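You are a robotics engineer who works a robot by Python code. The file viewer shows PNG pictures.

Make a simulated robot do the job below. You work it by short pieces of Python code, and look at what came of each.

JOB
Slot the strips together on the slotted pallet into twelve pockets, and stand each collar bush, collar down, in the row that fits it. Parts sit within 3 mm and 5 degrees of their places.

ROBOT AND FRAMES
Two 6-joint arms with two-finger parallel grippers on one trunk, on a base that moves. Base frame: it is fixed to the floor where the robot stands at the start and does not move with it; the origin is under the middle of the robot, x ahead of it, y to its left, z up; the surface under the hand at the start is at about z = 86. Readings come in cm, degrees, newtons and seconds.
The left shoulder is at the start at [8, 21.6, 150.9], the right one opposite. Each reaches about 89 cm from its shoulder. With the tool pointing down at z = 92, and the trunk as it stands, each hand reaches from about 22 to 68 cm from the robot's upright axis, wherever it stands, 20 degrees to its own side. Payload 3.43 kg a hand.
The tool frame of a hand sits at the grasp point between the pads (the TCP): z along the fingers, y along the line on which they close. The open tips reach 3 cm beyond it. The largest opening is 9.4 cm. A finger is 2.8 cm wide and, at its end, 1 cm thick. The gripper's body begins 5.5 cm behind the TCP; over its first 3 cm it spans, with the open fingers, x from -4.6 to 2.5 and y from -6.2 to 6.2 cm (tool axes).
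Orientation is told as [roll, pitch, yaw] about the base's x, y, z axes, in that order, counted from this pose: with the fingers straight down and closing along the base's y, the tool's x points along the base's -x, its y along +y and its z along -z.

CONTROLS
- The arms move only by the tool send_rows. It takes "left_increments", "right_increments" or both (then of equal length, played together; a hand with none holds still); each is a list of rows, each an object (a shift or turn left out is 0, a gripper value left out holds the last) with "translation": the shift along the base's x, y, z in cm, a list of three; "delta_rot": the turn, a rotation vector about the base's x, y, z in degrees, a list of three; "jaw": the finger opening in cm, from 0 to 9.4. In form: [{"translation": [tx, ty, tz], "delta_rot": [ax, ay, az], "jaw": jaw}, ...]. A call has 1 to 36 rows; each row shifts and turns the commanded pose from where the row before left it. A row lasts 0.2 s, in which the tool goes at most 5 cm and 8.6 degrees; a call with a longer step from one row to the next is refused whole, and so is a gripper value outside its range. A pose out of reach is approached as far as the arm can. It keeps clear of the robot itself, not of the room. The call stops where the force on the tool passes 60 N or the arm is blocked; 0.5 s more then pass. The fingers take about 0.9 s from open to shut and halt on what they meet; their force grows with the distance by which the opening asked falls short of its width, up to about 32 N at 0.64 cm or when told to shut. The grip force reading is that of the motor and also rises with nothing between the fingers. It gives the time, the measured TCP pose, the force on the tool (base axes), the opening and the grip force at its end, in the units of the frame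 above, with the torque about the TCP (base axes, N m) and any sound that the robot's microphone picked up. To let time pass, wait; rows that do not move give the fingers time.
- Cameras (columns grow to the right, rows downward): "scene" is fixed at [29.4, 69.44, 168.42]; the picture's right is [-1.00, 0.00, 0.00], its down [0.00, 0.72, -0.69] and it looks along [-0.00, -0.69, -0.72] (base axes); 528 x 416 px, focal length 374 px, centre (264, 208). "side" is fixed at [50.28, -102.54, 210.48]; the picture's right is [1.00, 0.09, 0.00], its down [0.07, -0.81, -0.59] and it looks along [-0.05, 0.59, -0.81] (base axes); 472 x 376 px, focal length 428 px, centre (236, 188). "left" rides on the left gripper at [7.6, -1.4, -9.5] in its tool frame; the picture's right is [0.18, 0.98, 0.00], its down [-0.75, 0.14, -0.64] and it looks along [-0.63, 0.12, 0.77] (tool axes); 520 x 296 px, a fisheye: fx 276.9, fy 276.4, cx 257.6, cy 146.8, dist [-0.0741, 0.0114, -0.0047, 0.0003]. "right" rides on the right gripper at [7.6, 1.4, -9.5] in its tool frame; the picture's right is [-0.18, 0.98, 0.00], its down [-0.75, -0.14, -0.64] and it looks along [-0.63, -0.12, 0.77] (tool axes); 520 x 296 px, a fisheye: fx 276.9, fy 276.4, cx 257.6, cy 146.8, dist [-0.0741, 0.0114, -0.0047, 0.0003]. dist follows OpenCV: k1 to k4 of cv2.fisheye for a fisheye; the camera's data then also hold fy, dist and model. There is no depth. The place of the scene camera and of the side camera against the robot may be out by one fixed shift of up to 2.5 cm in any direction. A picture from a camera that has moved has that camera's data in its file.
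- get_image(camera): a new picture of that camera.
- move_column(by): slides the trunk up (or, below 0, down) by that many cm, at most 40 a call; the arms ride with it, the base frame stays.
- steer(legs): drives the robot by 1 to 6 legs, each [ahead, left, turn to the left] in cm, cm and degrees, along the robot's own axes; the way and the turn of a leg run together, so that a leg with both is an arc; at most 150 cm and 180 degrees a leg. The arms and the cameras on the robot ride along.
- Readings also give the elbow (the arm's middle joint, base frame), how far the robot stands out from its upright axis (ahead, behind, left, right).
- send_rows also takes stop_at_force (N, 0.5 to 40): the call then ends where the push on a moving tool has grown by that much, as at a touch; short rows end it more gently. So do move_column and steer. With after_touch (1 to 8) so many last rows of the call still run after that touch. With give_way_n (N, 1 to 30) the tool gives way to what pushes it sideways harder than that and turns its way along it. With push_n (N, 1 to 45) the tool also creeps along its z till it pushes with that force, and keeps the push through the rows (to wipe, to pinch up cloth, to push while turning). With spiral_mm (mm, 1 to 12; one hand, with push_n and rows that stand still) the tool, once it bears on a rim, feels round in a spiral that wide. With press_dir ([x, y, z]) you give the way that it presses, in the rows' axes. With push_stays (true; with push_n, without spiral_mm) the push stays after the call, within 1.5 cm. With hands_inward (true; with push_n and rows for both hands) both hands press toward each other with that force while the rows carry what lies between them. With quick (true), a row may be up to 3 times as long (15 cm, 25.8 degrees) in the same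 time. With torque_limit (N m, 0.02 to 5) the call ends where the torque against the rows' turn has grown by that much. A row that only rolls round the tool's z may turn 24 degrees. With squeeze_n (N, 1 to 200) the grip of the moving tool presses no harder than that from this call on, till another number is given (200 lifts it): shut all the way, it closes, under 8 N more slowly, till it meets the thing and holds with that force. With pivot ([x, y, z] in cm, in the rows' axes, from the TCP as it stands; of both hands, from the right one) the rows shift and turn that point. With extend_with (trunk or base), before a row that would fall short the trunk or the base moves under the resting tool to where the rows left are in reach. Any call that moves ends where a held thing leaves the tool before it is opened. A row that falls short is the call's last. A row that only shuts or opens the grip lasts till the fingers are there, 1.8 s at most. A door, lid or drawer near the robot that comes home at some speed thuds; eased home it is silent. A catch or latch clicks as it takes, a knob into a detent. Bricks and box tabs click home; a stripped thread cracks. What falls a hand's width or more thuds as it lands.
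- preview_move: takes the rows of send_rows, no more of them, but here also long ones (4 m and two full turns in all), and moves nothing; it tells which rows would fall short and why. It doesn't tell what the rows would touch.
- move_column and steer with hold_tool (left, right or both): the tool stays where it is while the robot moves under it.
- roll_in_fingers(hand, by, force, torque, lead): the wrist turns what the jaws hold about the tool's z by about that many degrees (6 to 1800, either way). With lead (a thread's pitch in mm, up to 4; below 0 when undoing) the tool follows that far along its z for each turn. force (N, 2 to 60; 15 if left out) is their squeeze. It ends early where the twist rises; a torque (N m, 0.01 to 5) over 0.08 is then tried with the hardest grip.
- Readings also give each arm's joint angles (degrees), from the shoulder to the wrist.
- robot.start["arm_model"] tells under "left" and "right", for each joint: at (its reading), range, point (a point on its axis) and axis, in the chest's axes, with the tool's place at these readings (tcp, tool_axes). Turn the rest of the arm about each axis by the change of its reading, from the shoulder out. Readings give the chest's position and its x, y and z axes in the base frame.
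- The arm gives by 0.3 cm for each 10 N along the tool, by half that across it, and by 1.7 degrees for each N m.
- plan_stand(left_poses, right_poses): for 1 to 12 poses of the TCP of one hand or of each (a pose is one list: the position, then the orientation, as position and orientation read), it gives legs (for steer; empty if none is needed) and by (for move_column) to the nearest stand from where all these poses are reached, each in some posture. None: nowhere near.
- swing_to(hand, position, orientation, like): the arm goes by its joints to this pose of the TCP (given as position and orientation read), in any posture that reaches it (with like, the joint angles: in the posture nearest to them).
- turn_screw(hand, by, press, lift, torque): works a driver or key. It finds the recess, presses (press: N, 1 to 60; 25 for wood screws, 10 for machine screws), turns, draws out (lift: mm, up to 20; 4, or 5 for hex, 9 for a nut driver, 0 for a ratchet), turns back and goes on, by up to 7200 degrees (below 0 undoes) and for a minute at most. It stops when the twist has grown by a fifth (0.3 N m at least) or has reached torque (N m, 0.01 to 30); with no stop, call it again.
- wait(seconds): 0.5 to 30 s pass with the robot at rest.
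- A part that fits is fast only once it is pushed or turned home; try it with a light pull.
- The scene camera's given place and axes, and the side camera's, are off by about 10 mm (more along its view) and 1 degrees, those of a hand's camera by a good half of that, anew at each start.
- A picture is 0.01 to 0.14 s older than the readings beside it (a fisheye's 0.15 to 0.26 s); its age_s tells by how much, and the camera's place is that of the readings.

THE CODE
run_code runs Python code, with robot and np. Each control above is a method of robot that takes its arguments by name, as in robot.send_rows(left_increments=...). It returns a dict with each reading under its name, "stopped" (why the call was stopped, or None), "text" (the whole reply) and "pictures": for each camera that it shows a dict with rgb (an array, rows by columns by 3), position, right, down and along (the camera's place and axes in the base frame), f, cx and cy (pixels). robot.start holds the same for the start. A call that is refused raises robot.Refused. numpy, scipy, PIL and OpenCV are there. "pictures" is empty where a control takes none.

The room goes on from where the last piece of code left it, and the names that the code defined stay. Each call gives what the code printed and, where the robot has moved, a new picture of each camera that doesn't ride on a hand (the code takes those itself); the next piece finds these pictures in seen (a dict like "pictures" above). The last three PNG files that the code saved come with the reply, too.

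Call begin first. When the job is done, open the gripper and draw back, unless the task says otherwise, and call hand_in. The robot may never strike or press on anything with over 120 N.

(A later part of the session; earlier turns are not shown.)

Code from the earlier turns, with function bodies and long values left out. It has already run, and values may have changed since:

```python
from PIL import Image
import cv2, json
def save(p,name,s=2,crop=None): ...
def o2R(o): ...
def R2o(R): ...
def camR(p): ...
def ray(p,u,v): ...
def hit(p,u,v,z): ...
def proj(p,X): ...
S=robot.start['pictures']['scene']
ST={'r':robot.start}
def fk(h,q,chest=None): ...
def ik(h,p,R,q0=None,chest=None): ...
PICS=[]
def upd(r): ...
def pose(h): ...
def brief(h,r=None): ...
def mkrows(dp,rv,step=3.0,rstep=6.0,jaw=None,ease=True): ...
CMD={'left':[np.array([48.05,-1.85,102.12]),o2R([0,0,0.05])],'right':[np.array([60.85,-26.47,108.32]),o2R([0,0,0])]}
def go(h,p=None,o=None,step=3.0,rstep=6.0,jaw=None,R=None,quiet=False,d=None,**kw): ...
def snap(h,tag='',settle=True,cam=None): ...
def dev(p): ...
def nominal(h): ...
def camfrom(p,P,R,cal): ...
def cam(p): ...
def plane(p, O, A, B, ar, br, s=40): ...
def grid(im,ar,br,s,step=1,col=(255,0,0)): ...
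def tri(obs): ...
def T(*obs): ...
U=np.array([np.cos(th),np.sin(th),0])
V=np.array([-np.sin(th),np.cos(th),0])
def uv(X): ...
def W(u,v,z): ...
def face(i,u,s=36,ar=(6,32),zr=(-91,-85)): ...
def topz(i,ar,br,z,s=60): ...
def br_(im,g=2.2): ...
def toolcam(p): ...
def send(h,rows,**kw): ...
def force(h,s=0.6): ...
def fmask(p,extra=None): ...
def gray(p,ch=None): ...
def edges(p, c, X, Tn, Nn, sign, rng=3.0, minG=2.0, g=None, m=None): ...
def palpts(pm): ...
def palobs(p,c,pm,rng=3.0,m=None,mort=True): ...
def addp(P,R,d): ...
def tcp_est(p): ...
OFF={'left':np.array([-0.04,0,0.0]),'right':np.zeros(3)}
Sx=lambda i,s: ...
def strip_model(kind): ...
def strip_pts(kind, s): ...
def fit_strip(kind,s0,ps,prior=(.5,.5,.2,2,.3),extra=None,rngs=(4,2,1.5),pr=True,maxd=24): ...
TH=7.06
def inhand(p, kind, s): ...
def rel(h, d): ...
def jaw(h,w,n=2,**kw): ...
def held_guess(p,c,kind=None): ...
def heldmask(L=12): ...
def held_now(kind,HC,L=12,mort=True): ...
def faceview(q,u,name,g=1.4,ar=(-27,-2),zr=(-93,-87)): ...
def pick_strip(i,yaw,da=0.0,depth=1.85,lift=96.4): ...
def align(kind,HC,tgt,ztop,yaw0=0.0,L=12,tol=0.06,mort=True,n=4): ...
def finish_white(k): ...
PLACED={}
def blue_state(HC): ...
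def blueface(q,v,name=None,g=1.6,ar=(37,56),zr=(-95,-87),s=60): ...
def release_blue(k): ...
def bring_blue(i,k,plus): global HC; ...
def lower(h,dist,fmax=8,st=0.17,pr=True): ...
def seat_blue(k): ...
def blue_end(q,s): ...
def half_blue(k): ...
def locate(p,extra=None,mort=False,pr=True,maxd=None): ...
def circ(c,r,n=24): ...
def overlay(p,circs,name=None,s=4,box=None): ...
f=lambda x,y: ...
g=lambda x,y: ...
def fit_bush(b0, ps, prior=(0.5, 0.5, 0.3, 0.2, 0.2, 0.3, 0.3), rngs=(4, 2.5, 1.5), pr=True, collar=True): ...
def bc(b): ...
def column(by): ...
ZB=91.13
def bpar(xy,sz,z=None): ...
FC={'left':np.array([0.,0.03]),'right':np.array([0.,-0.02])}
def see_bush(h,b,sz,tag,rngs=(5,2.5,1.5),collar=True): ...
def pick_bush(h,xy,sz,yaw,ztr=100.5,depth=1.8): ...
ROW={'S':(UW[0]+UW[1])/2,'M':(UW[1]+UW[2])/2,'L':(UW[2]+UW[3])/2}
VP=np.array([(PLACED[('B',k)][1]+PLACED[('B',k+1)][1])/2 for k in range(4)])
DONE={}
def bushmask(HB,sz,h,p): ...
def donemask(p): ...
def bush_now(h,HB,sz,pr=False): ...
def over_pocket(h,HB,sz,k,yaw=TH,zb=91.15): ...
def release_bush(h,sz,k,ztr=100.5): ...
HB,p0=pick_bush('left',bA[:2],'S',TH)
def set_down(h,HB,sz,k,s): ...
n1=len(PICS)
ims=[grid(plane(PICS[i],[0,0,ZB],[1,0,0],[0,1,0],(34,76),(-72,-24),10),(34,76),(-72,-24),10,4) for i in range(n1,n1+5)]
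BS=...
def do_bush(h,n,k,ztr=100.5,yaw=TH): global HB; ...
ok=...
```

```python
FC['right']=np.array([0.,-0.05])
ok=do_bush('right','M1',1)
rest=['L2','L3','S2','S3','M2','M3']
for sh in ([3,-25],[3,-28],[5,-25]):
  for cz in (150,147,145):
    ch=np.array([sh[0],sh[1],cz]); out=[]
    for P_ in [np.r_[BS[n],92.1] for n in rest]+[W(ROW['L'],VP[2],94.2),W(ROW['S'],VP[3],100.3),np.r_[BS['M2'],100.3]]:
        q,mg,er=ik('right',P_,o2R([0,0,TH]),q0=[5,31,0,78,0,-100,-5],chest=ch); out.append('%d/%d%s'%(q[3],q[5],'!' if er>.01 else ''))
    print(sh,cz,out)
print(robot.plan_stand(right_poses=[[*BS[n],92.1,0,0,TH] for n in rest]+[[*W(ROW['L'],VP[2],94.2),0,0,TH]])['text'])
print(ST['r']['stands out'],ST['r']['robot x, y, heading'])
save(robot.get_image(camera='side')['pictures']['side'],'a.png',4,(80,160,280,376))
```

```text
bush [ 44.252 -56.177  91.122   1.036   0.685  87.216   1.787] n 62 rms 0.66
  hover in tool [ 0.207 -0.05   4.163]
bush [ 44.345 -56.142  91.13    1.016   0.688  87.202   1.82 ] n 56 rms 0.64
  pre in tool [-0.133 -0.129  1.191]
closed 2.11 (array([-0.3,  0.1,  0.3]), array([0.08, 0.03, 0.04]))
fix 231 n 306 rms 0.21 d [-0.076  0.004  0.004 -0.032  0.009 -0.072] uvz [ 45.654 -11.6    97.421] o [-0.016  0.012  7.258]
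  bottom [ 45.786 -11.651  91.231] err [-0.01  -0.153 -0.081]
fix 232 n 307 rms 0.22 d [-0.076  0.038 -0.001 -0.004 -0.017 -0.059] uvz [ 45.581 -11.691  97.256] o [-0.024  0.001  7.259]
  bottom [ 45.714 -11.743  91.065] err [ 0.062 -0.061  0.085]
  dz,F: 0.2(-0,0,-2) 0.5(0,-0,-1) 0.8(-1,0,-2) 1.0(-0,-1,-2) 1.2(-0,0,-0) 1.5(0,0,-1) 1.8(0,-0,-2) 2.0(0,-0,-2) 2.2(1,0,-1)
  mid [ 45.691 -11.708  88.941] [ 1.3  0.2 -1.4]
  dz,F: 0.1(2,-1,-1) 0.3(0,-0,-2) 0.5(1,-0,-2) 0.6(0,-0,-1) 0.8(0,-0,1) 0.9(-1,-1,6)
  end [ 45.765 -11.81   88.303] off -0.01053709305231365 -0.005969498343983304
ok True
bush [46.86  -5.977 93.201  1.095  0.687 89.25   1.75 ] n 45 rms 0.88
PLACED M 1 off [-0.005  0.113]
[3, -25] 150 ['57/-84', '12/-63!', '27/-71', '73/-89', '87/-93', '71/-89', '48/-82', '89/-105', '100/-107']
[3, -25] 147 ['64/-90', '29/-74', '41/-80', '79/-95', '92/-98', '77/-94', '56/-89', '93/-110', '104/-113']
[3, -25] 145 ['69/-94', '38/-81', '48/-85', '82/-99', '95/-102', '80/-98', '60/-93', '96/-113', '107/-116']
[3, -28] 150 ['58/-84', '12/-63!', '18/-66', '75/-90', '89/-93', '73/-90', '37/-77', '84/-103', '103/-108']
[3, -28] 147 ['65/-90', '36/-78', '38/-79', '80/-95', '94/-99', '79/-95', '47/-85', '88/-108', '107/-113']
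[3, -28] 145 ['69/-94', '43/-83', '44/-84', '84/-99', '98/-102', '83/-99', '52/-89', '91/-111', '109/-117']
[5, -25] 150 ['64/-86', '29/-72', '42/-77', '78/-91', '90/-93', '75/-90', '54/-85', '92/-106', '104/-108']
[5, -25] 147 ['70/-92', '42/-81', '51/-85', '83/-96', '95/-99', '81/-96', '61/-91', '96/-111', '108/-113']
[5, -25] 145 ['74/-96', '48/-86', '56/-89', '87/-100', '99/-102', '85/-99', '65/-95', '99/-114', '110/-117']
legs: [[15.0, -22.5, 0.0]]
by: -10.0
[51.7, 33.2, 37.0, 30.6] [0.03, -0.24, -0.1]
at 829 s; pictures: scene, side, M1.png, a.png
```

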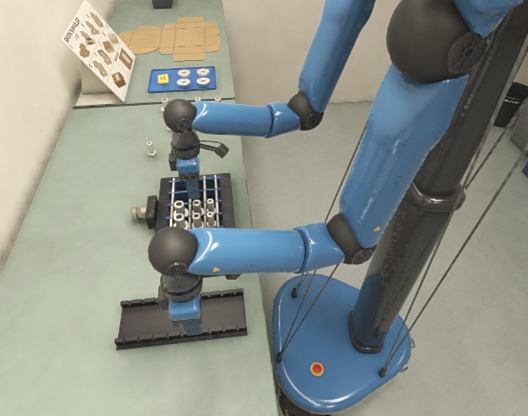

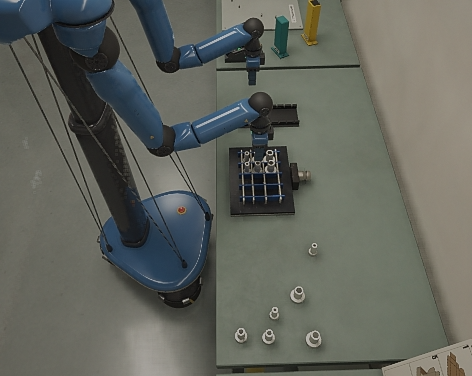

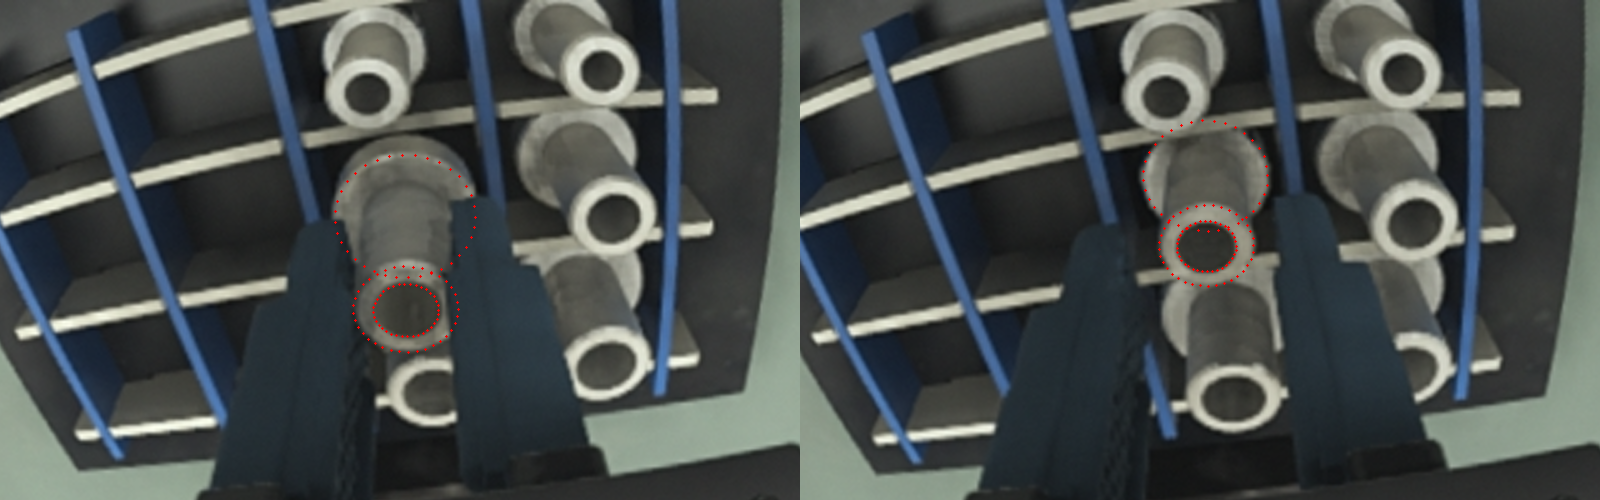

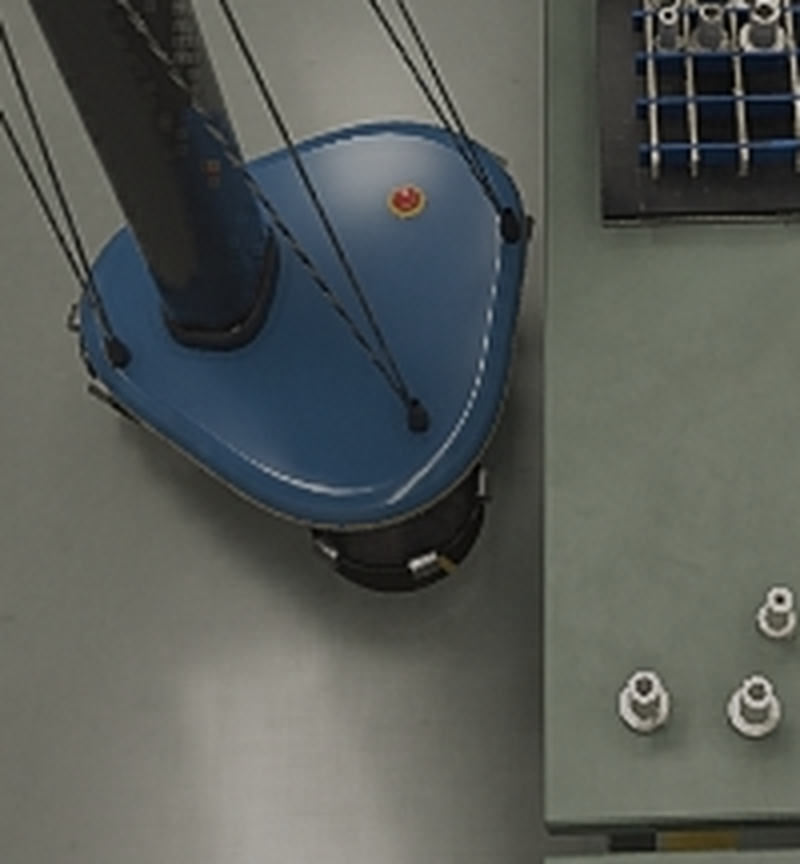

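```python
go('left',[40,45,102],[0,0,7],quiet=True)
go('right',[42,-12,102],[0,0,TH],jaw=9.4,quiet=True)
r=upd(robot.steer(legs=[[3.0,-27.0,0]])); print(r['text'])
upd(robot.wait(seconds=1))
for h in CMD: CMD[h]=list(pose(h))
```

```text
time: 834.5
left_position: [43.18, 17.85, 102.37]
left_orientation: [0.2, 0.3, 7.2]
left_ft_force: [-0.5, 0.5, -1.0]
left_torque: [0.0, 0.02, 0.01]
left_width: 2.69
left_grasp_force: 0.1
left_joint angles: [35.9, 8.2, 0.0, 103.3, -0.2, -111.7, -28.8]
left_elbow: [18.05, 0.08, 114.6]
right_position: [44.91, -39.02, 101.83]
right_orientation: [0.2, -0.2, 7.3]
right_ft_force: [-0.2, 0.0, -0.3]
right_torque: [0.01, -0.01, 0.01]
right_width: 9.37
right_grasp_force: 0.0
right_joint angles: [-15.8, 0.9, 0.0, 111.4, 0.1, -112.3, 8.6]
right_elbow: [15.37, -47.19, 113.77]
trunk travel left (down, up): [-83.1, 0.9]
robot x, y, heading: [3.32, -27.13, 0.1]
stands out: [46.6, 35.9, 50.1, 36.7]
chest position: [3.23, -27.22, 149.82]
chest axes: [[1.0, 0.0012, -0.0004], [-0.0012, 1.0, 0.0011], [0.0004, -0.0011, 1.0]]
at 836 s; pictures: scene, side
```

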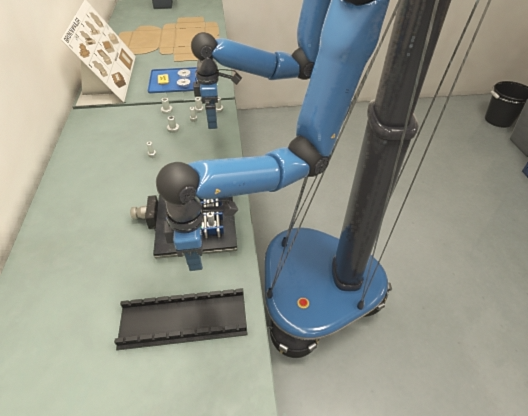

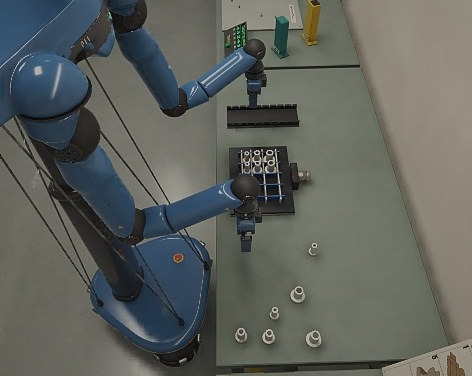

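```python
go('left',[42,27,103],quiet=True)
column(-3)
go('right',W(45,-20,100),[0,0,TH],quiet=True)
p=snap('right','refix'); dev(p); locate(p,donemask(p))
c=cam(p); im=cv2.resize(p['rgb'],None,fx=2.5,fy=2.5,interpolation=cv2.INTER_CUBIC)
for (kind,k),s in PLACED.items():
    for x,y in (proj(c,strip_pts(kind,s)[0])+.5)*2.5-.5: cv2.circle(im,(int(round(x)),int(round(y))),1,(255,0,0),-1)
Image.fromarray(im).save('a.png')
```

```text
None [3.01, -26.96, 146.96] [-80.1, 3.9]
left [ 0.01 -0.17  0.17]
right [ 0.17 -0.04  0.06]
236 cmd [ 47.117 -14.317 100.   ] meas-cmd [ 0.093 -0.083 -0.05 ] [-0.012  0.099 -0.16 ] cam in tool [ 7.711  1.505 -9.387] fk-meas [-0.07   0.076  0.127] [  3.05 -26.93 146.96]
fix 236 n 280 rms 0.25 d [ 0.101  0.116  0.045  0.147 -0.075 -0.008] uvz [ 45.174 -19.961  99.961] o [0.169 0.012 6.952]
at 841 s; pictures: scene, side, a.png
```

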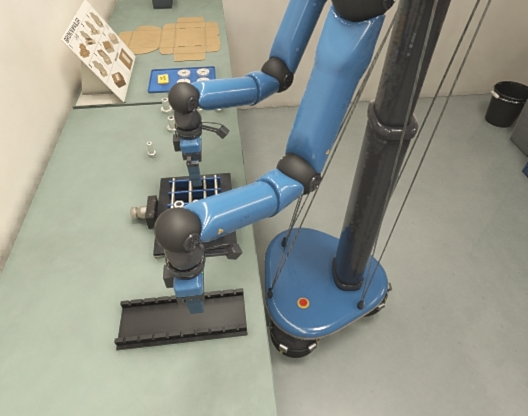

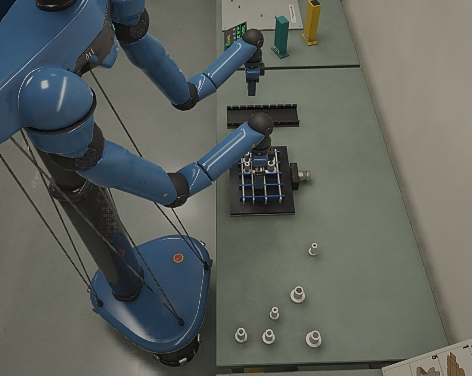

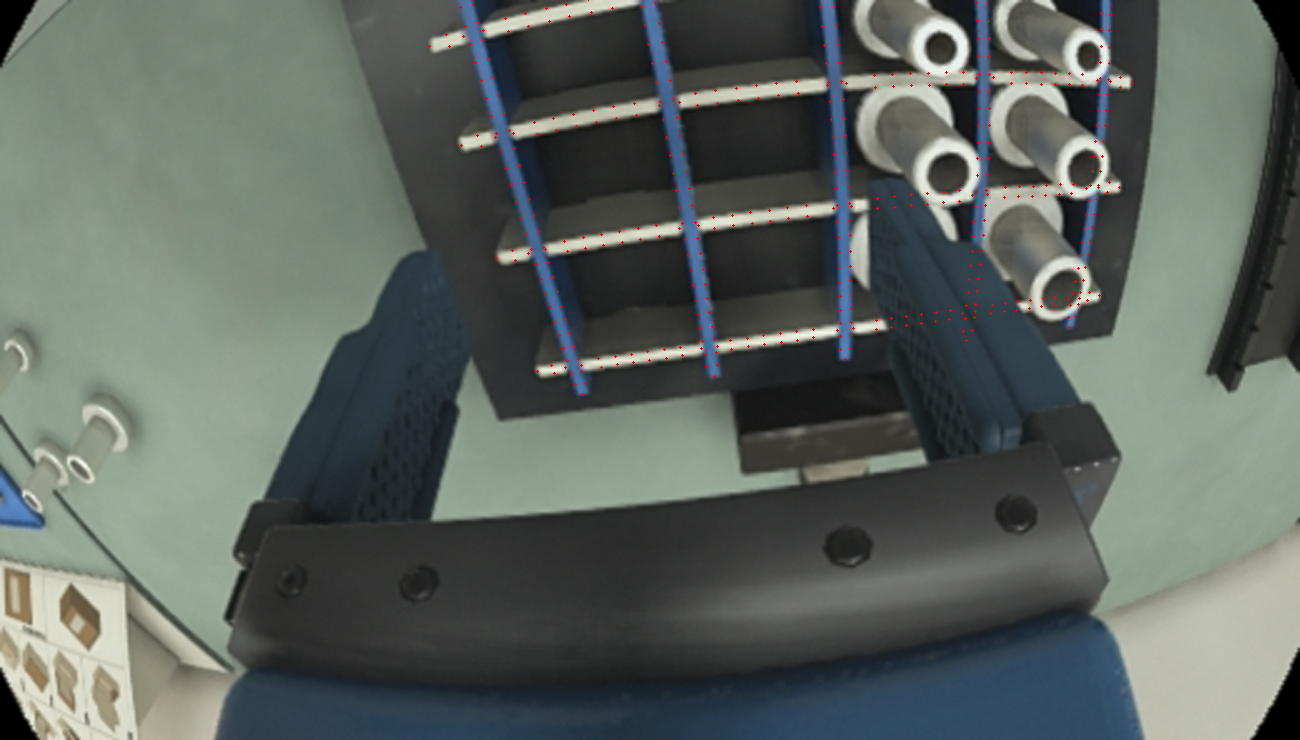

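```python
OFF['right']=OFF['right']+[0.07,0.07,0.03]
BS['L2']=np.array([62.0,-51.5])
ok=do_bush('right','L2',2,100.2)
if ok: ok=do_bush('right','S2',2,100.2)
```

```text
bush [ 62.102 -51.445  91.111   1.23    0.895  87.253   2.175] n 65 rms 0.55
  hover in tool [-0.009  0.253  4.487]
bush [ 62.01  -51.45   91.121   1.216   0.893  87.216   2.212] n 60 rms 0.61
  pre in tool [ 0.072 -0.112  1.   ]
closed 2.51 (array([-0.5, -0.1,  1.6]), array([0., 0., 0.]))
fix 239 n 188 rms 0.29 d [-0.11  -0.052 -0.126  0.009  0.032  0.073] uvz [ 50.407 -17.073  97.359] o [0.04  0.137 7.006]
  bottom [ 50.32  -17.119  91.359] err [ 0.064  0.306 -0.209]
fix 240 n 191 rms 0.28 d [-0.1    0.013 -0.132  0.016  0.026  0.046] uvz [ 50.456 -16.713  97.153] o [0.066 0.138 7.007]
  bottom [ 50.369 -16.756  91.152] err [ 0.015 -0.057 -0.002]
  dz,F: 0.2(0,0,-2) 0.5(-0,-0,-2) 0.8(-0,-0,-2) 1.0(0,1,-3) 1.2(-0,0,-2) 1.5(1,-0,-2) 1.8(0,-0,-2) 2.0(1,-2,-2) 2.2(-0,-1,-4) 2.5(-0,-0,-2)
  mid [ 50.404 -16.696  88.739] [-0.4 -0.1 -2.4]
  trim [ 50.452 -16.822  88.679] [-0.8 -1.  -3.1]
  dz,F: 0.1(0,-0,-2) 0.3(1,0,-2) 0.5(-0,0,-0) 0.6(1,2,4)
  end [ 50.471 -16.837  88.35 ] off 0.08751005740776208 -0.023769183602439625
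ok True
bush [ 52.175 -10.513  93.201   1.274   0.893  89.25    2.17 ] n 47 rms 0.78
PLACED L 2 off [ 0.103 -0.033]
bush [ 66.768 -36.037  91.139   0.857   0.48   87.165   1.368] n 63 rms 0.69
  hover in tool [-0.227  0.27   4.367]
bush [ 66.82  -36.048  91.145   0.821   0.486  87.144   1.401] n 59 rms 0.50
  pre in tool [-0.141 -0.115  1.274]
closed 1.68 (array([0.9, 1. , 0.5]), array([ 0.  , -0.01, -0.02]))
fix 247 n 224 rms 0.25 d [-0.035 -0.12  -0.    -0.001 -0.031  0.016] uvz [ 41.795 -16.973  97.703] o [0.031 0.18  7.019]
  bottom [ 41.916 -17.019  91.429] err [ 0.043  0.206 -0.279]
fix 248 n 219 rms 0.26 d [-0.12  -0.074 -0.037 -0.028 -0.035  0.012] uvz [ 41.819 -16.674  97.403] o [0.037 0.223 7.029]
  bottom [ 41.935 -16.72   91.129] err [ 0.024 -0.093  0.021]
fix 249 n 216 rms 0.24 d [-0.09  -0.028 -0.043  0.013  0.001  0.047] uvz [ 41.82  -16.822  97.381] o [0.029 0.207 7.015]
  bottom [ 41.938 -16.869  91.107] err [0.021 0.056 0.043]
  dz,F: 0.2(0,1,-2) 0.5(1,0,-1) 0.8(1,0,-0) 1.0(-1,1,-1) 1.2(0,0,-1) 1.5(-0,0,-1) 1.8(0,0,-1) 2.0(0,0,-1) 2.2(0,-0,-2) 2.5(-1,0,-0)
  mid [ 41.972 -16.886  88.674] [-0.6  0.3 -0.1]
  dz,F: 0.1(-0,0,-2) 0.3(1,0,-1) 0.5(-0,-1,-0) 0.6(-1,-2,4)
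  end [ 41.941 -16.944  88.205] off -0.017659550202850482 -0.13046978379917107
ok True
bush [ 43.7   -11.629  93.201   0.886   0.484  89.25    1.35 ] n 46 rms 0.76
PLACED S 2 off [-0.019 -0.099]
at 922 s; pictures: scene, side, L2.png, S2.png
```

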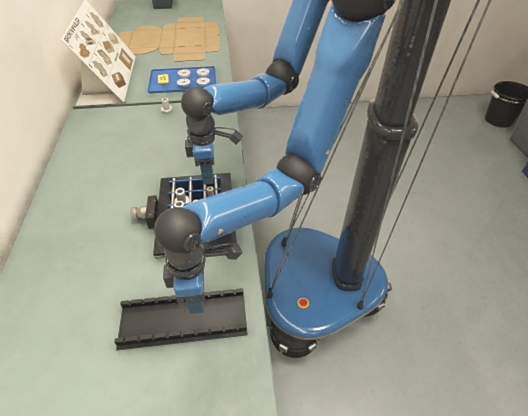

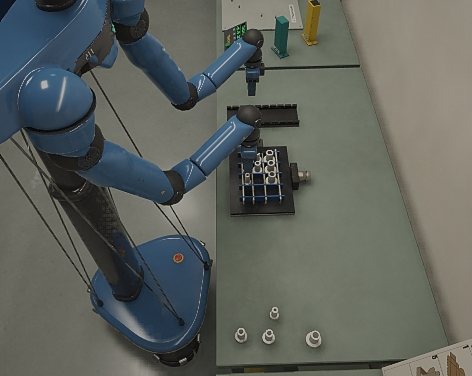

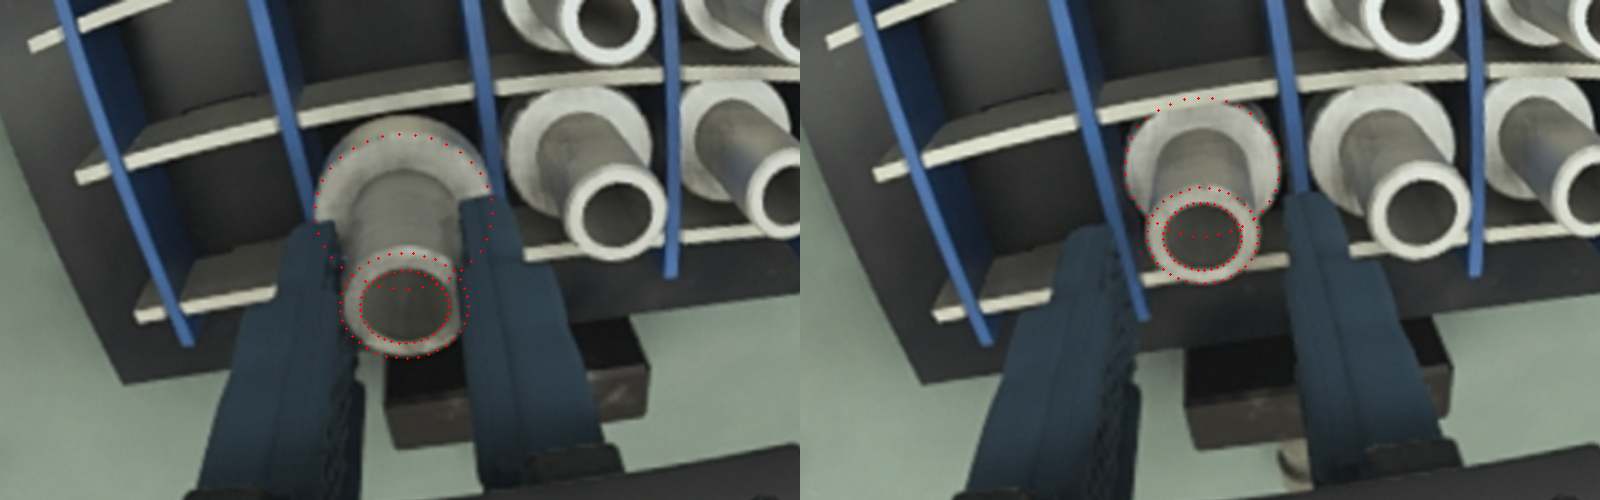

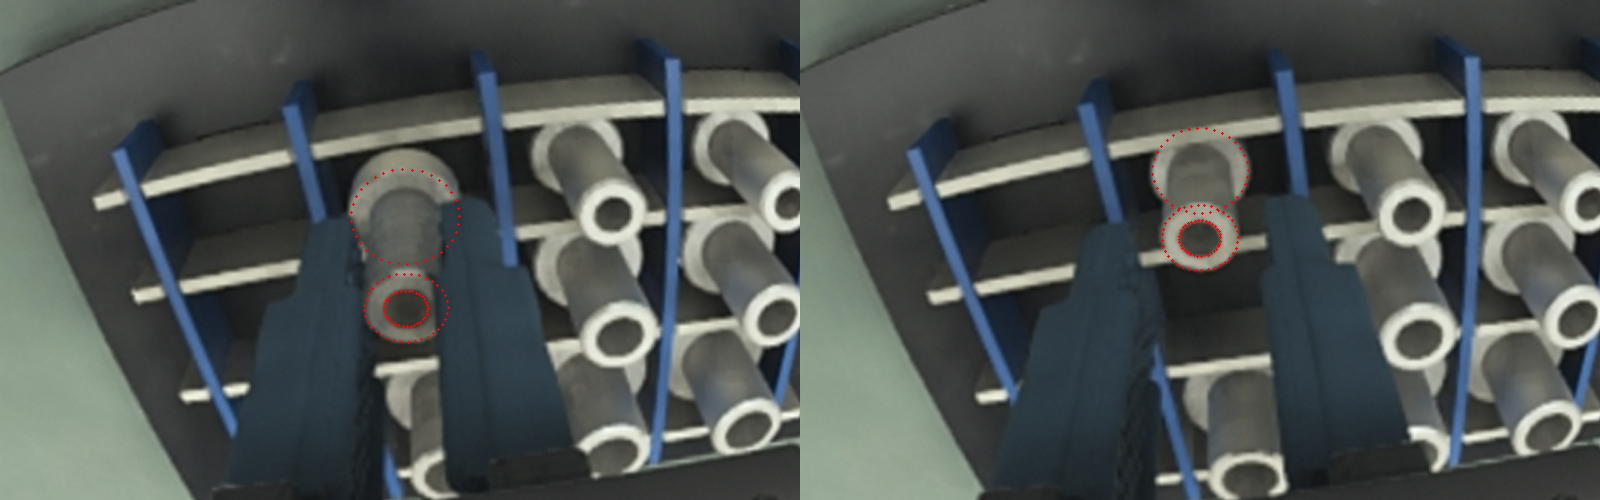

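```python
CMD['right'][0]=CMD['right'][0]+[0,-0.15,0]
ok=do_bush('right','M2',2,100.0)
if ok: ok=do_bush('right','S3',3,100.0)
print(hit(S,126,101,86.1),hit(S,75,106,86.1))
A_=np.zeros((3,3));b_=np.zeros(3)
save(robot.get_image(camera='scene')['pictures']['scene'],'a.png',5,(50,0,250,180))
```

```text
bush [ 46.105 -64.989  91.136   1.045   0.688  87.171   1.794] n 61 rms 0.77
  hover in tool [ 0.052 -0.199  4.599]
bush [ 46.197 -64.947  91.128   1.008   0.687  87.209   1.824] n 59 rms 0.39
  pre in tool [0.06  0.215 0.956]
bush [ 46.199 -64.95   91.132   1.012   0.692  87.193   1.831] n 64 rms 0.43
  pre in tool [-0.069 -0.184  1.035]
closed 2.1 (array([-0.1,  0.5,  1.2]), array([ 0.03, -0.01,  0.01]))
fix 256 n 226 rms 0.27 d [-0.071 -0.083 -0.064  0.016 -0.012  0.001] uvz [ 45.773 -16.95   97.532] o [0.04  0.314 7.035]
  bottom [ 45.809 -16.996  91.496] err [-0.033  0.182 -0.346]
fix 257 n 227 rms 0.30 d [-0.167 -0.095  0.031  0.045  0.02   0.074] uvz [ 45.794 -16.758  97.2  ] o [0.055 0.306 7.046]
  bottom [ 45.831 -16.802  91.164] err [-0.055 -0.011 -0.014]
  dz,F: 0.2(-0,0,-2) 0.5(1,-0,-2) 0.8(-0,-0,-2) 1.0(0,-0,-2) 1.2(-1,1,-2) 1.5(-0,0,-1) 1.8(-0,0,-2) 2.0(1,0,-2) 2.2(1,0,-2) 2.5(-0,0,-2)
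  mid [ 45.768 -16.845  88.613] [-0.2  0.4 -2. ]
  dz,F: 0.1(-0,0,-1) 0.3(1,1,-2) 0.5(2,0,3)
  end [ 45.706 -16.698  88.348] off -0.06995013196032573 0.11526910401347479
ok True
bush [ 47.445 -10.906  93.2     1.06    0.688  89.25    1.75 ] n 48 rms 0.97
PLACED M 2 off [-0.031  0.159]
bush [ 55.239 -57.921  91.154   0.827   0.486  87.103   1.373] n 63 rms 0.53
  hover in tool [-0.08   0.135  4.419]
bush [ 55.293 -57.999  91.14    0.811   0.488  87.162   1.407] n 63 rms 0.56
  pre in tool [-0.099 -0.185  1.247]
bush [ 55.32  -57.944  91.134   0.807   0.488  87.181   1.41 ] n 60 rms 0.41
  pre in tool [ 0.141 -0.051  1.218]
closed 1.68 (array([-0.2, -0.7,  0.5]), array([ 0.02,  0.  , -0.04]))
fix 264 n 205 rms 0.28 d [-0.015 -0.092 -0.024  0.07  -0.023 -0.003] uvz [ 42.051 -21.729  97.653] o [0.066 0.206 7.02 ]
  bottom [ 41.888 -21.772  91.436] err [ 0.071 -0.027 -0.286]
  dz,F: 0.2(0,-1,-1) 0.5(-0,-0,-1) 0.8(-0,-0,-1) 1.0(1,0,-1) 1.2(0,0,-2) 1.5(0,0,-2) 1.8(-0,-0,-1) 2.0(1,0,-1) 2.2(0,-0,-1) 2.5(0,0,-1) 2.8(1,0,-1)
  mid [ 41.904 -21.939  88.717] [ 0.7  0.  -0.9]
  trim [ 41.87  -21.815  88.787] [ 0.4  0.9 -1.3]
  dz,F: 0.1(0,-1,-2) 0.3(1,0,-1) 0.5(-1,-1,-1) 0.6(0,-1,2) 0.8(-1,-1,5)
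  end [ 41.875 -21.76   88.358] off -0.08408823699492274 0.03824260447219885
ok True
bush [ 44.28  -16.436  93.201   0.892   0.485  89.25    1.35 ] n 46 rms 0.70
PLACED S 3 off [-0.034  0.045]
[ 87.342 -73.29   86.1  ] [107.532 -69.359  86.1  ]
at 1006 s; pictures: scene, side, M2.png, S3.png, a.png
```

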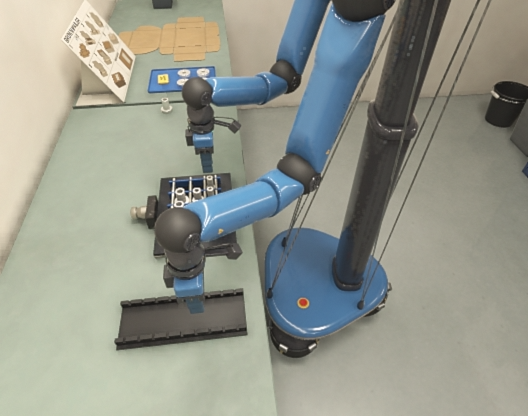

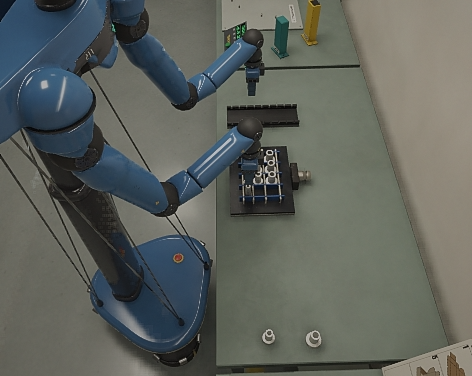

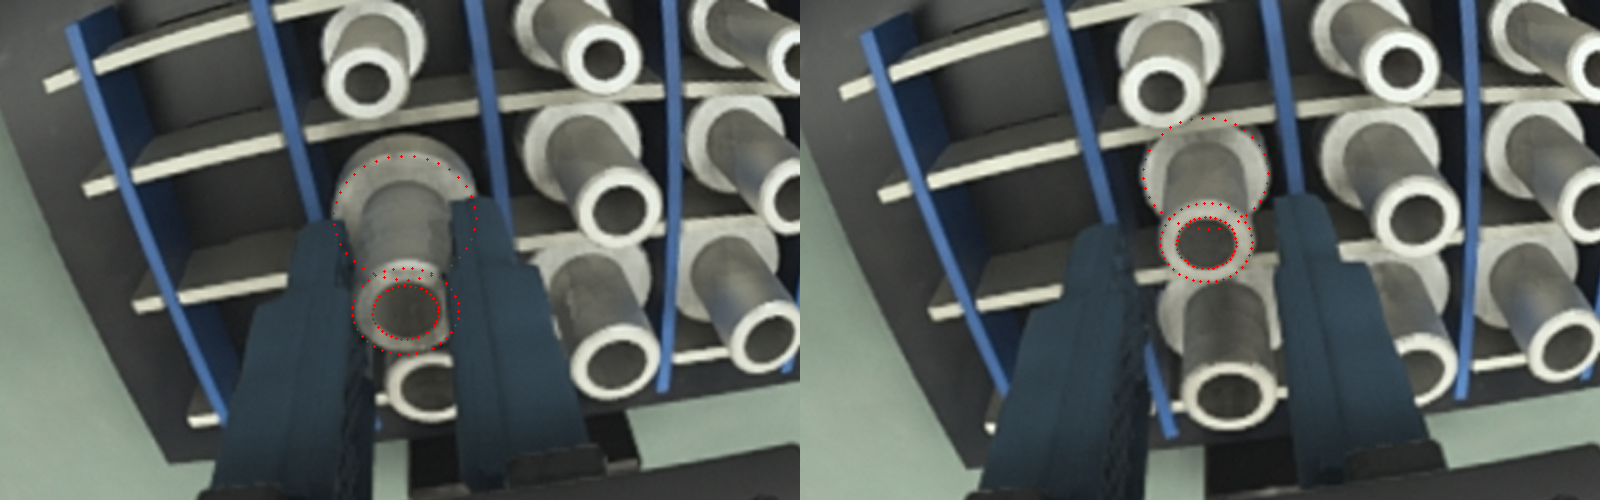

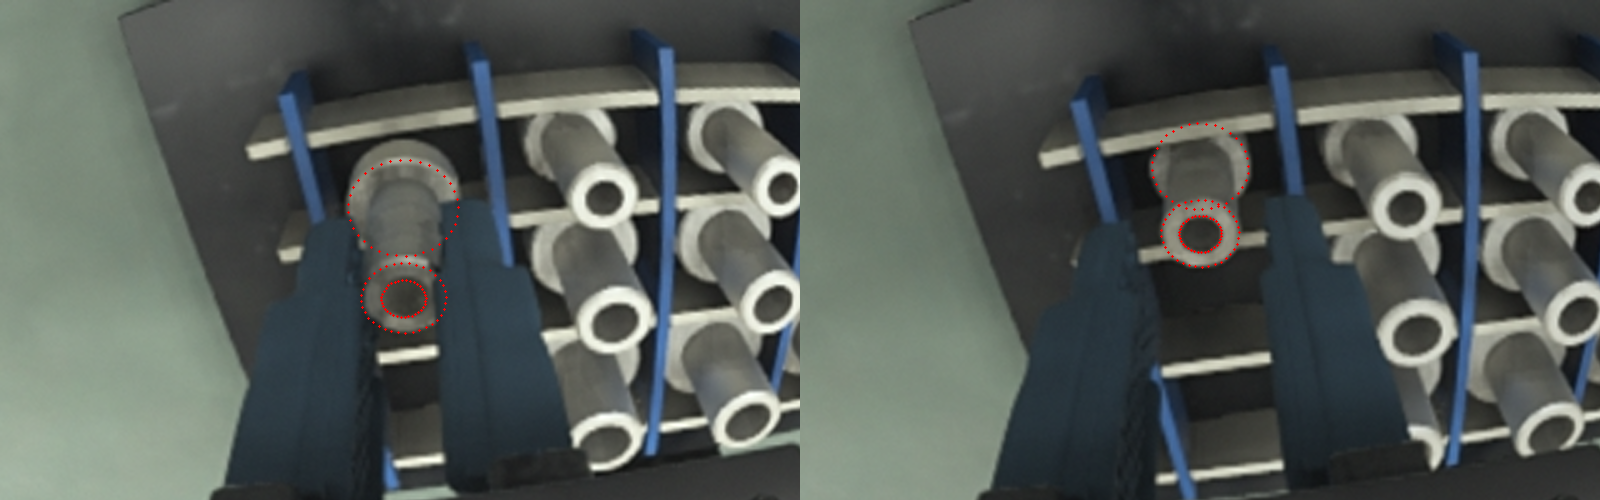

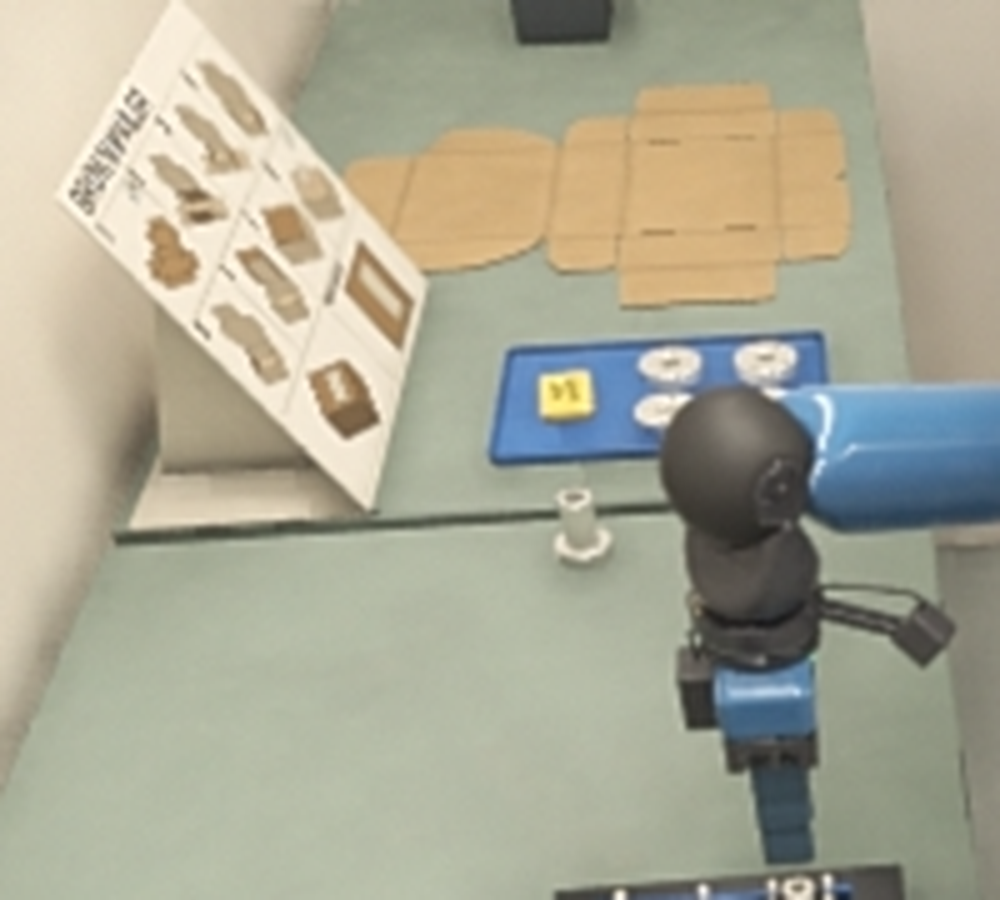

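```python
ok=do_bush('right','M3',3,100.0)
if ok: ok=do_bush('right','L3',3,100.0)
```

```text
bush [ 54.033 -64.618  91.14    1.025   0.691  87.162   1.795] n 64 rms 0.57
  hover in tool [-0.031  0.018  4.662]
bush [ 53.993 -64.612  91.145   1.032   0.698  87.15    1.821] n 64 rms 0.68
  pre in tool [-0.118 -0.118  1.075]
closed 2.09 (array([-0.1, -0.5,  1.4]), array([-0.1 , -0.04,  0.06]))
fix 271 n 178 rms 0.32 d [-0.101 -0.059 -0.096  0.1    0.043  0.047] uvz [ 45.78  -22.106  97.46 ] o [0.156 0.355 7.111]
  bottom [ 45.86  -22.14   91.384] err [-0.085  0.341 -0.234]
fix 272 n 183 rms 0.30 d [-0.06  -0.144 -0.07   0.02   0.045  0.073] uvz [ 45.611 -21.684  97.211] o [0.16  0.361 7.083]
  bottom [ 45.691 -21.717  91.135] err [ 0.085 -0.082  0.015]
fix 273 n 177 rms 0.28 d [-0.04  -0.03  -0.075  0.078  0.013  0.025] uvz [ 45.725 -21.783  97.226] o [0.161 0.324 7.047]
  bottom [ 45.809 -21.816  91.15 ] err [-0.033  0.018  0.   ]
  dz,F: 0.2(-0,1,-1) 0.5(-0,-1,-2) 0.8(1,0,-2) 1.0(-1,-0,-2) 1.2(0,1,-2) 1.5(0,0,-2) 1.8(0,0,-2) 2.0(-0,-0,-2) 2.2(0,0,-2) 2.5(-0,-0,-2)
  mid [ 45.838 -21.68   88.805] [-0.1 -0.2 -1.7]
  trim [ 45.751 -21.768  88.715] [ 0.3  0.  -1.4]
  dz,F: 0.1(0,-0,-1) 0.3(-0,-0,-2) 0.5(-0,0,-2) 0.6(0,-1,-1) 0.8(1,-0,3)
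  end [ 45.797 -21.691  88.165] off 0.02117145442648649 0.10729899402203102
ok True
bush [ 48.065 -15.908  93.2     1.037   0.687  89.25    1.75 ] n 41 rms 0.51
PLACED M 3 off [-0.03   0.104]
bush [ 66.667 -64.053  91.11    1.241   0.895  87.262   2.176] n 64 rms 0.59
  hover in tool [-0.079  0.148  4.784]
bush [ 66.654 -64.034  91.139   1.219   0.897  87.161   2.217] n 60 rms 0.42
  pre in tool [-0.09  -0.25   1.022]
bush [ 66.738 -64.075  91.124   1.22    0.899  87.216   2.218] n 60 rms 0.49
  pre in tool [ 0.009 -0.03   1.107]
closed 2.5 (array([ 1. , -0.3,  0.9]), array([ 0.03, -0.02, -0.02]))
fix 281 n 146 rms 0.28 d [-0.11  -0.012 -0.034  0.077  0.049  0.054] uvz [ 50.401 -21.678  97.744] o [0.15  0.338 7.118]
  bottom [ 50.356 -21.712  91.637] err [ 0.028 -0.087 -0.487]
fix 282 n 136 rms 0.28 d [-0.065  0.017 -0.039  0.073  0.023  0.026] uvz [ 50.439 -21.81   97.213] o [0.168 0.312 7.117]
  bottom [ 50.397 -21.842  91.106] err [-0.013  0.043  0.044]
  dz,F: 0.2(0,1,-3) 0.5(1,-0,-2) 0.8(0,-0,-3) 1.0(1,-0,-1) 1.2(1,-0,-1) 1.5(1,0,-2) 1.8(-1,0,-3) 2.0(0,0,-2) 2.2(0,1,-3) 2.5(0,0,-3)
  mid [ 50.455 -21.866  88.522] [ 0.2  0.4 -2.6]
  dz,F: 0.1(0,-0,-2) 0.3(-1,-0,-2) 0.5(-0,1,0) 0.6(-0,1,6)
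  end [ 50.461 -21.861  88.24 ] off 0.07708209087968498 -0.06260883360412706
ok True
bush [ 52.765 -15.459  93.201   1.279   0.888  89.25    2.17 ] n 46 rms 0.81
PLACED L 3 off [ 0.081 -0.028]
at 1091 s; pictures: scene, side, M3.png, L3.png
```

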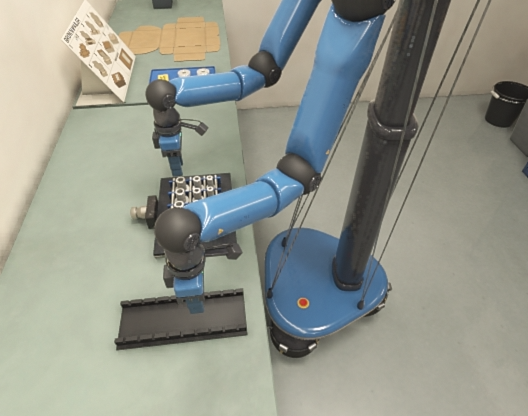

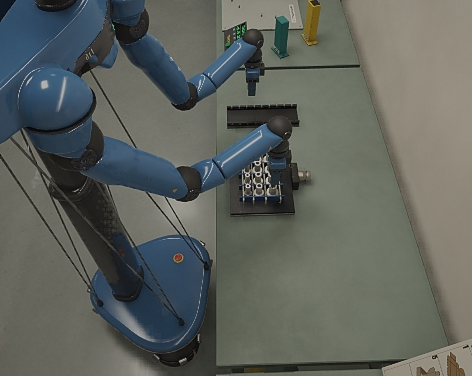

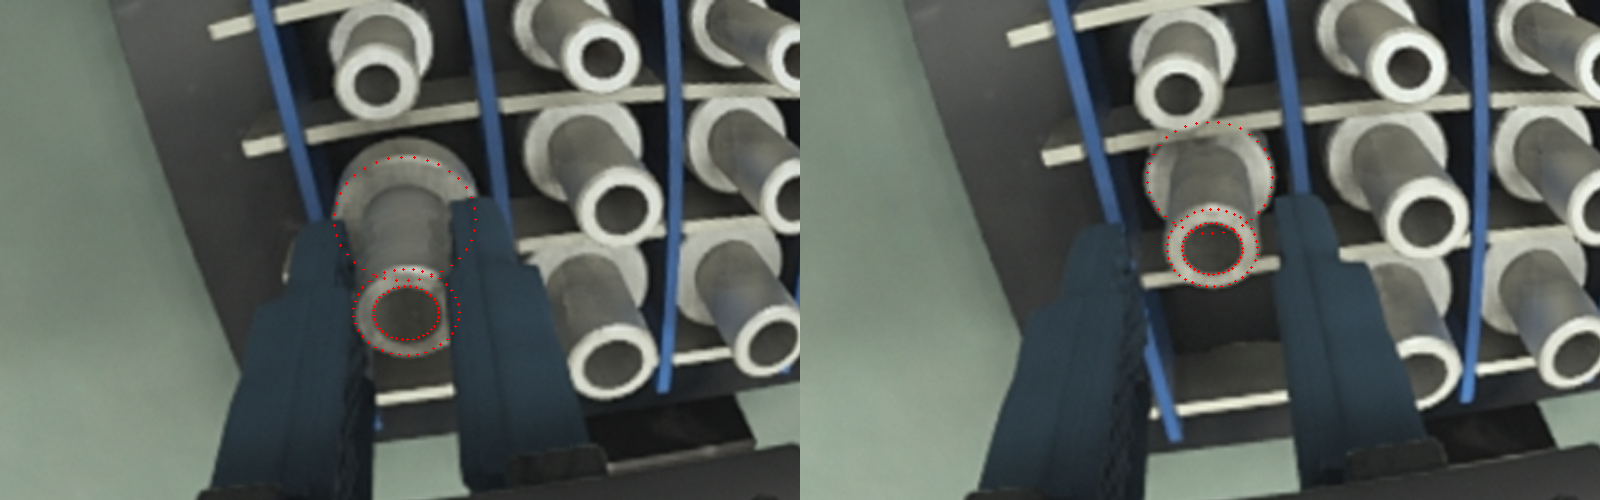

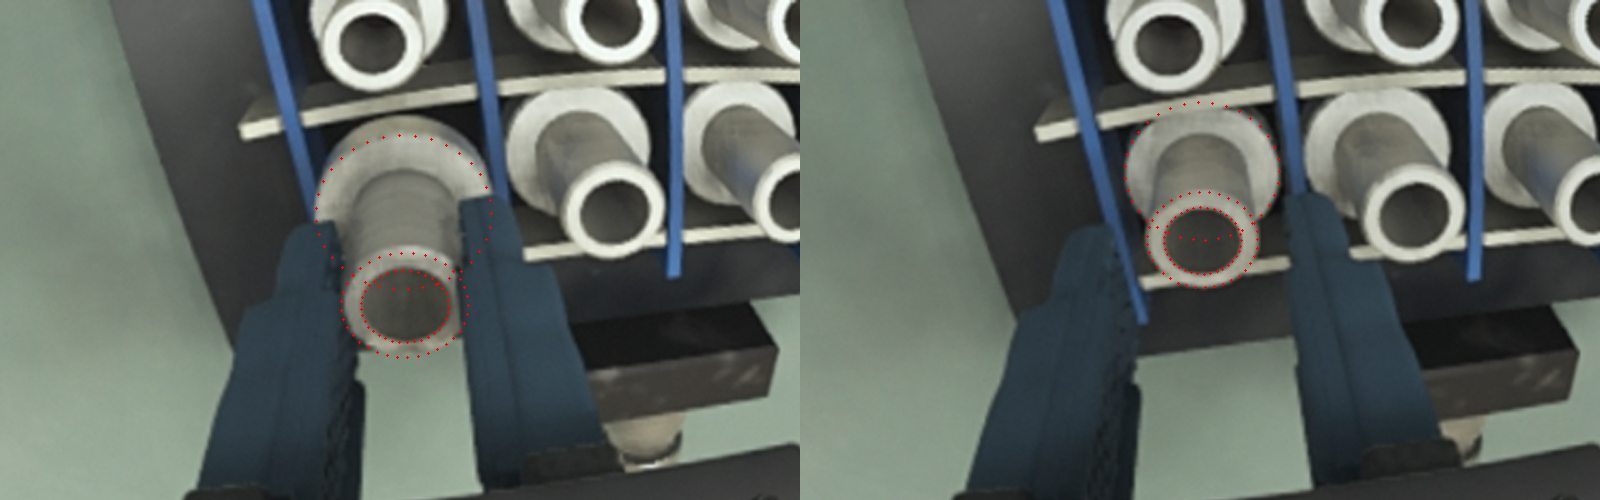

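```python
go('right',W(46,-24,100),jaw=9.4,quiet=True)
column(3)
n0=len(PICS)
for u_,v_,y_ in [(46,-21,97),(45,-25,80),(42,-19,7),(45,-18,7)]:
    go('right',W(u_,v_,101),[0,0,y_],quiet=True); snap('right','final')
go('right',[48,-48,102],[0,0,7],quiet=True)
for u_,v_,y_ in [(46,-2,-83),(46,-7,-83),(42,-9,7),(45,-11,7)]:
    go('left',W(u_,v_,101),[0,0,y_],jaw=9.4,quiet=True); snap('left','final')
go('left',[42,24,102],[0,0,7],quiet=True)
ps=PICS[n0:]
for p in ps: locate(p,donemask(p))
for (sz,k),xy in sorted(DONE.items()):
    b=fit_bush(bpar(xy,sz,93.25),ps,prior=(.5,.5,.3,.1,.1,.15,.1),rngs=(3,2,1.5),collar=False,pr=False); print(sz,k,'off',uv(b)-[ROW[sz],VP[k]],'top %.2f'%b[2],'r %.2f'%b[3])
ar=(35,58); br=(-29,0)
Image.fromarray(np.hstack([grid(plane(ps[k],[0,0,93.25],U,V,ar,br,28),ar,br,28,1) for k in(1,4)])).save('a.png'); save(ps[2],'b.png',2.5)
```

```text
None [3.18, -26.9, 149.89] [-83.2, 0.8]
left [ 0.1  -0.16 -0.01]
right [-0.071  0.034  0.2  ]
fix 286 n 230 rms 0.29 d [ 0.006 -0.079 -0.022 -0.088  0.191  0.052] uvz [ 46.186 -20.949 101.128] o [ 0.29   0.174 96.997]
fix 287 n 143 rms 0.28 d [-0.026 -0.07  -0.043 -0.044  0.125  0.031] uvz [ 45.19  -25.053 101.264] o [ 0.133 -0.08  80.   ]
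fix 288 n 275 rms 0.27 d [-0.026 -0.107 -0.074  0.059 -0.036 -0.02 ] uvz [ 42.173 -18.985 101.108] o [0.41  0.283 6.998]
fix 289 n 247 rms 0.25 d [-0.032 -0.058 -0.041  0.109 -0.021  0.005] uvz [ 45.005 -17.957 101.077] o [0.416 0.29  6.993]
fix 290 n 10 rms 0.31 d [ 0.013  0.043  0.004  0.023 -0.013 -0.006] uvz [ 45.908  -2.039 101.143] o [ -0.175   0.158 -82.828]
fix 291 n 81 rms 0.36 d [ 0.05   0.082  0.032 -0.013  0.069  0.023] uvz [ 46.071  -6.974 101.327] o [ -0.296   0.178 -82.802]
fix 292 n 92 rms 0.26 d [ 0.042 -0.024  0.007 -0.046 -0.073  0.03 ] uvz [ 41.941  -9.027 101.212] o [-0.19   0.131  7.034]
fix 293 n 84 rms 0.27 d [-0.047 -0.    -0.063 -0.06   0.033  0.023] uvz [ 44.95  -11.109 101.315] o [-0.156  0.122  6.968]
L 0 off [-0.085 -0.125] top 93.39 r 1.27
L 1 off [0.062 0.064] top 93.36 r 1.27
L 2 off [ 0.016 -0.026] top 93.35 r 1.28
L 3 off [-0.015 -0.027] top 93.36 r 1.26
M 0 off [-0.054  0.014] top 93.39 r 1.07
M 1 off [-0.088  0.104] top 93.35 r 1.06
M 2 off [-0.136  0.156] top 93.36 r 1.06
M 3 off [-0.135  0.121] top 93.36 r 1.06
S 0 off [ 0.055 -0.12 ] top 93.39 r 0.85
S 1 off [-0.022 -0.103] top 93.38 r 0.85
S 2 off [-0.106 -0.112] top 93.38 r 0.85
S 3 off [-0.104  0.067] top 93.37 r 0.85
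at 1121 s; pictures: scene, side, a.png, b.png
```

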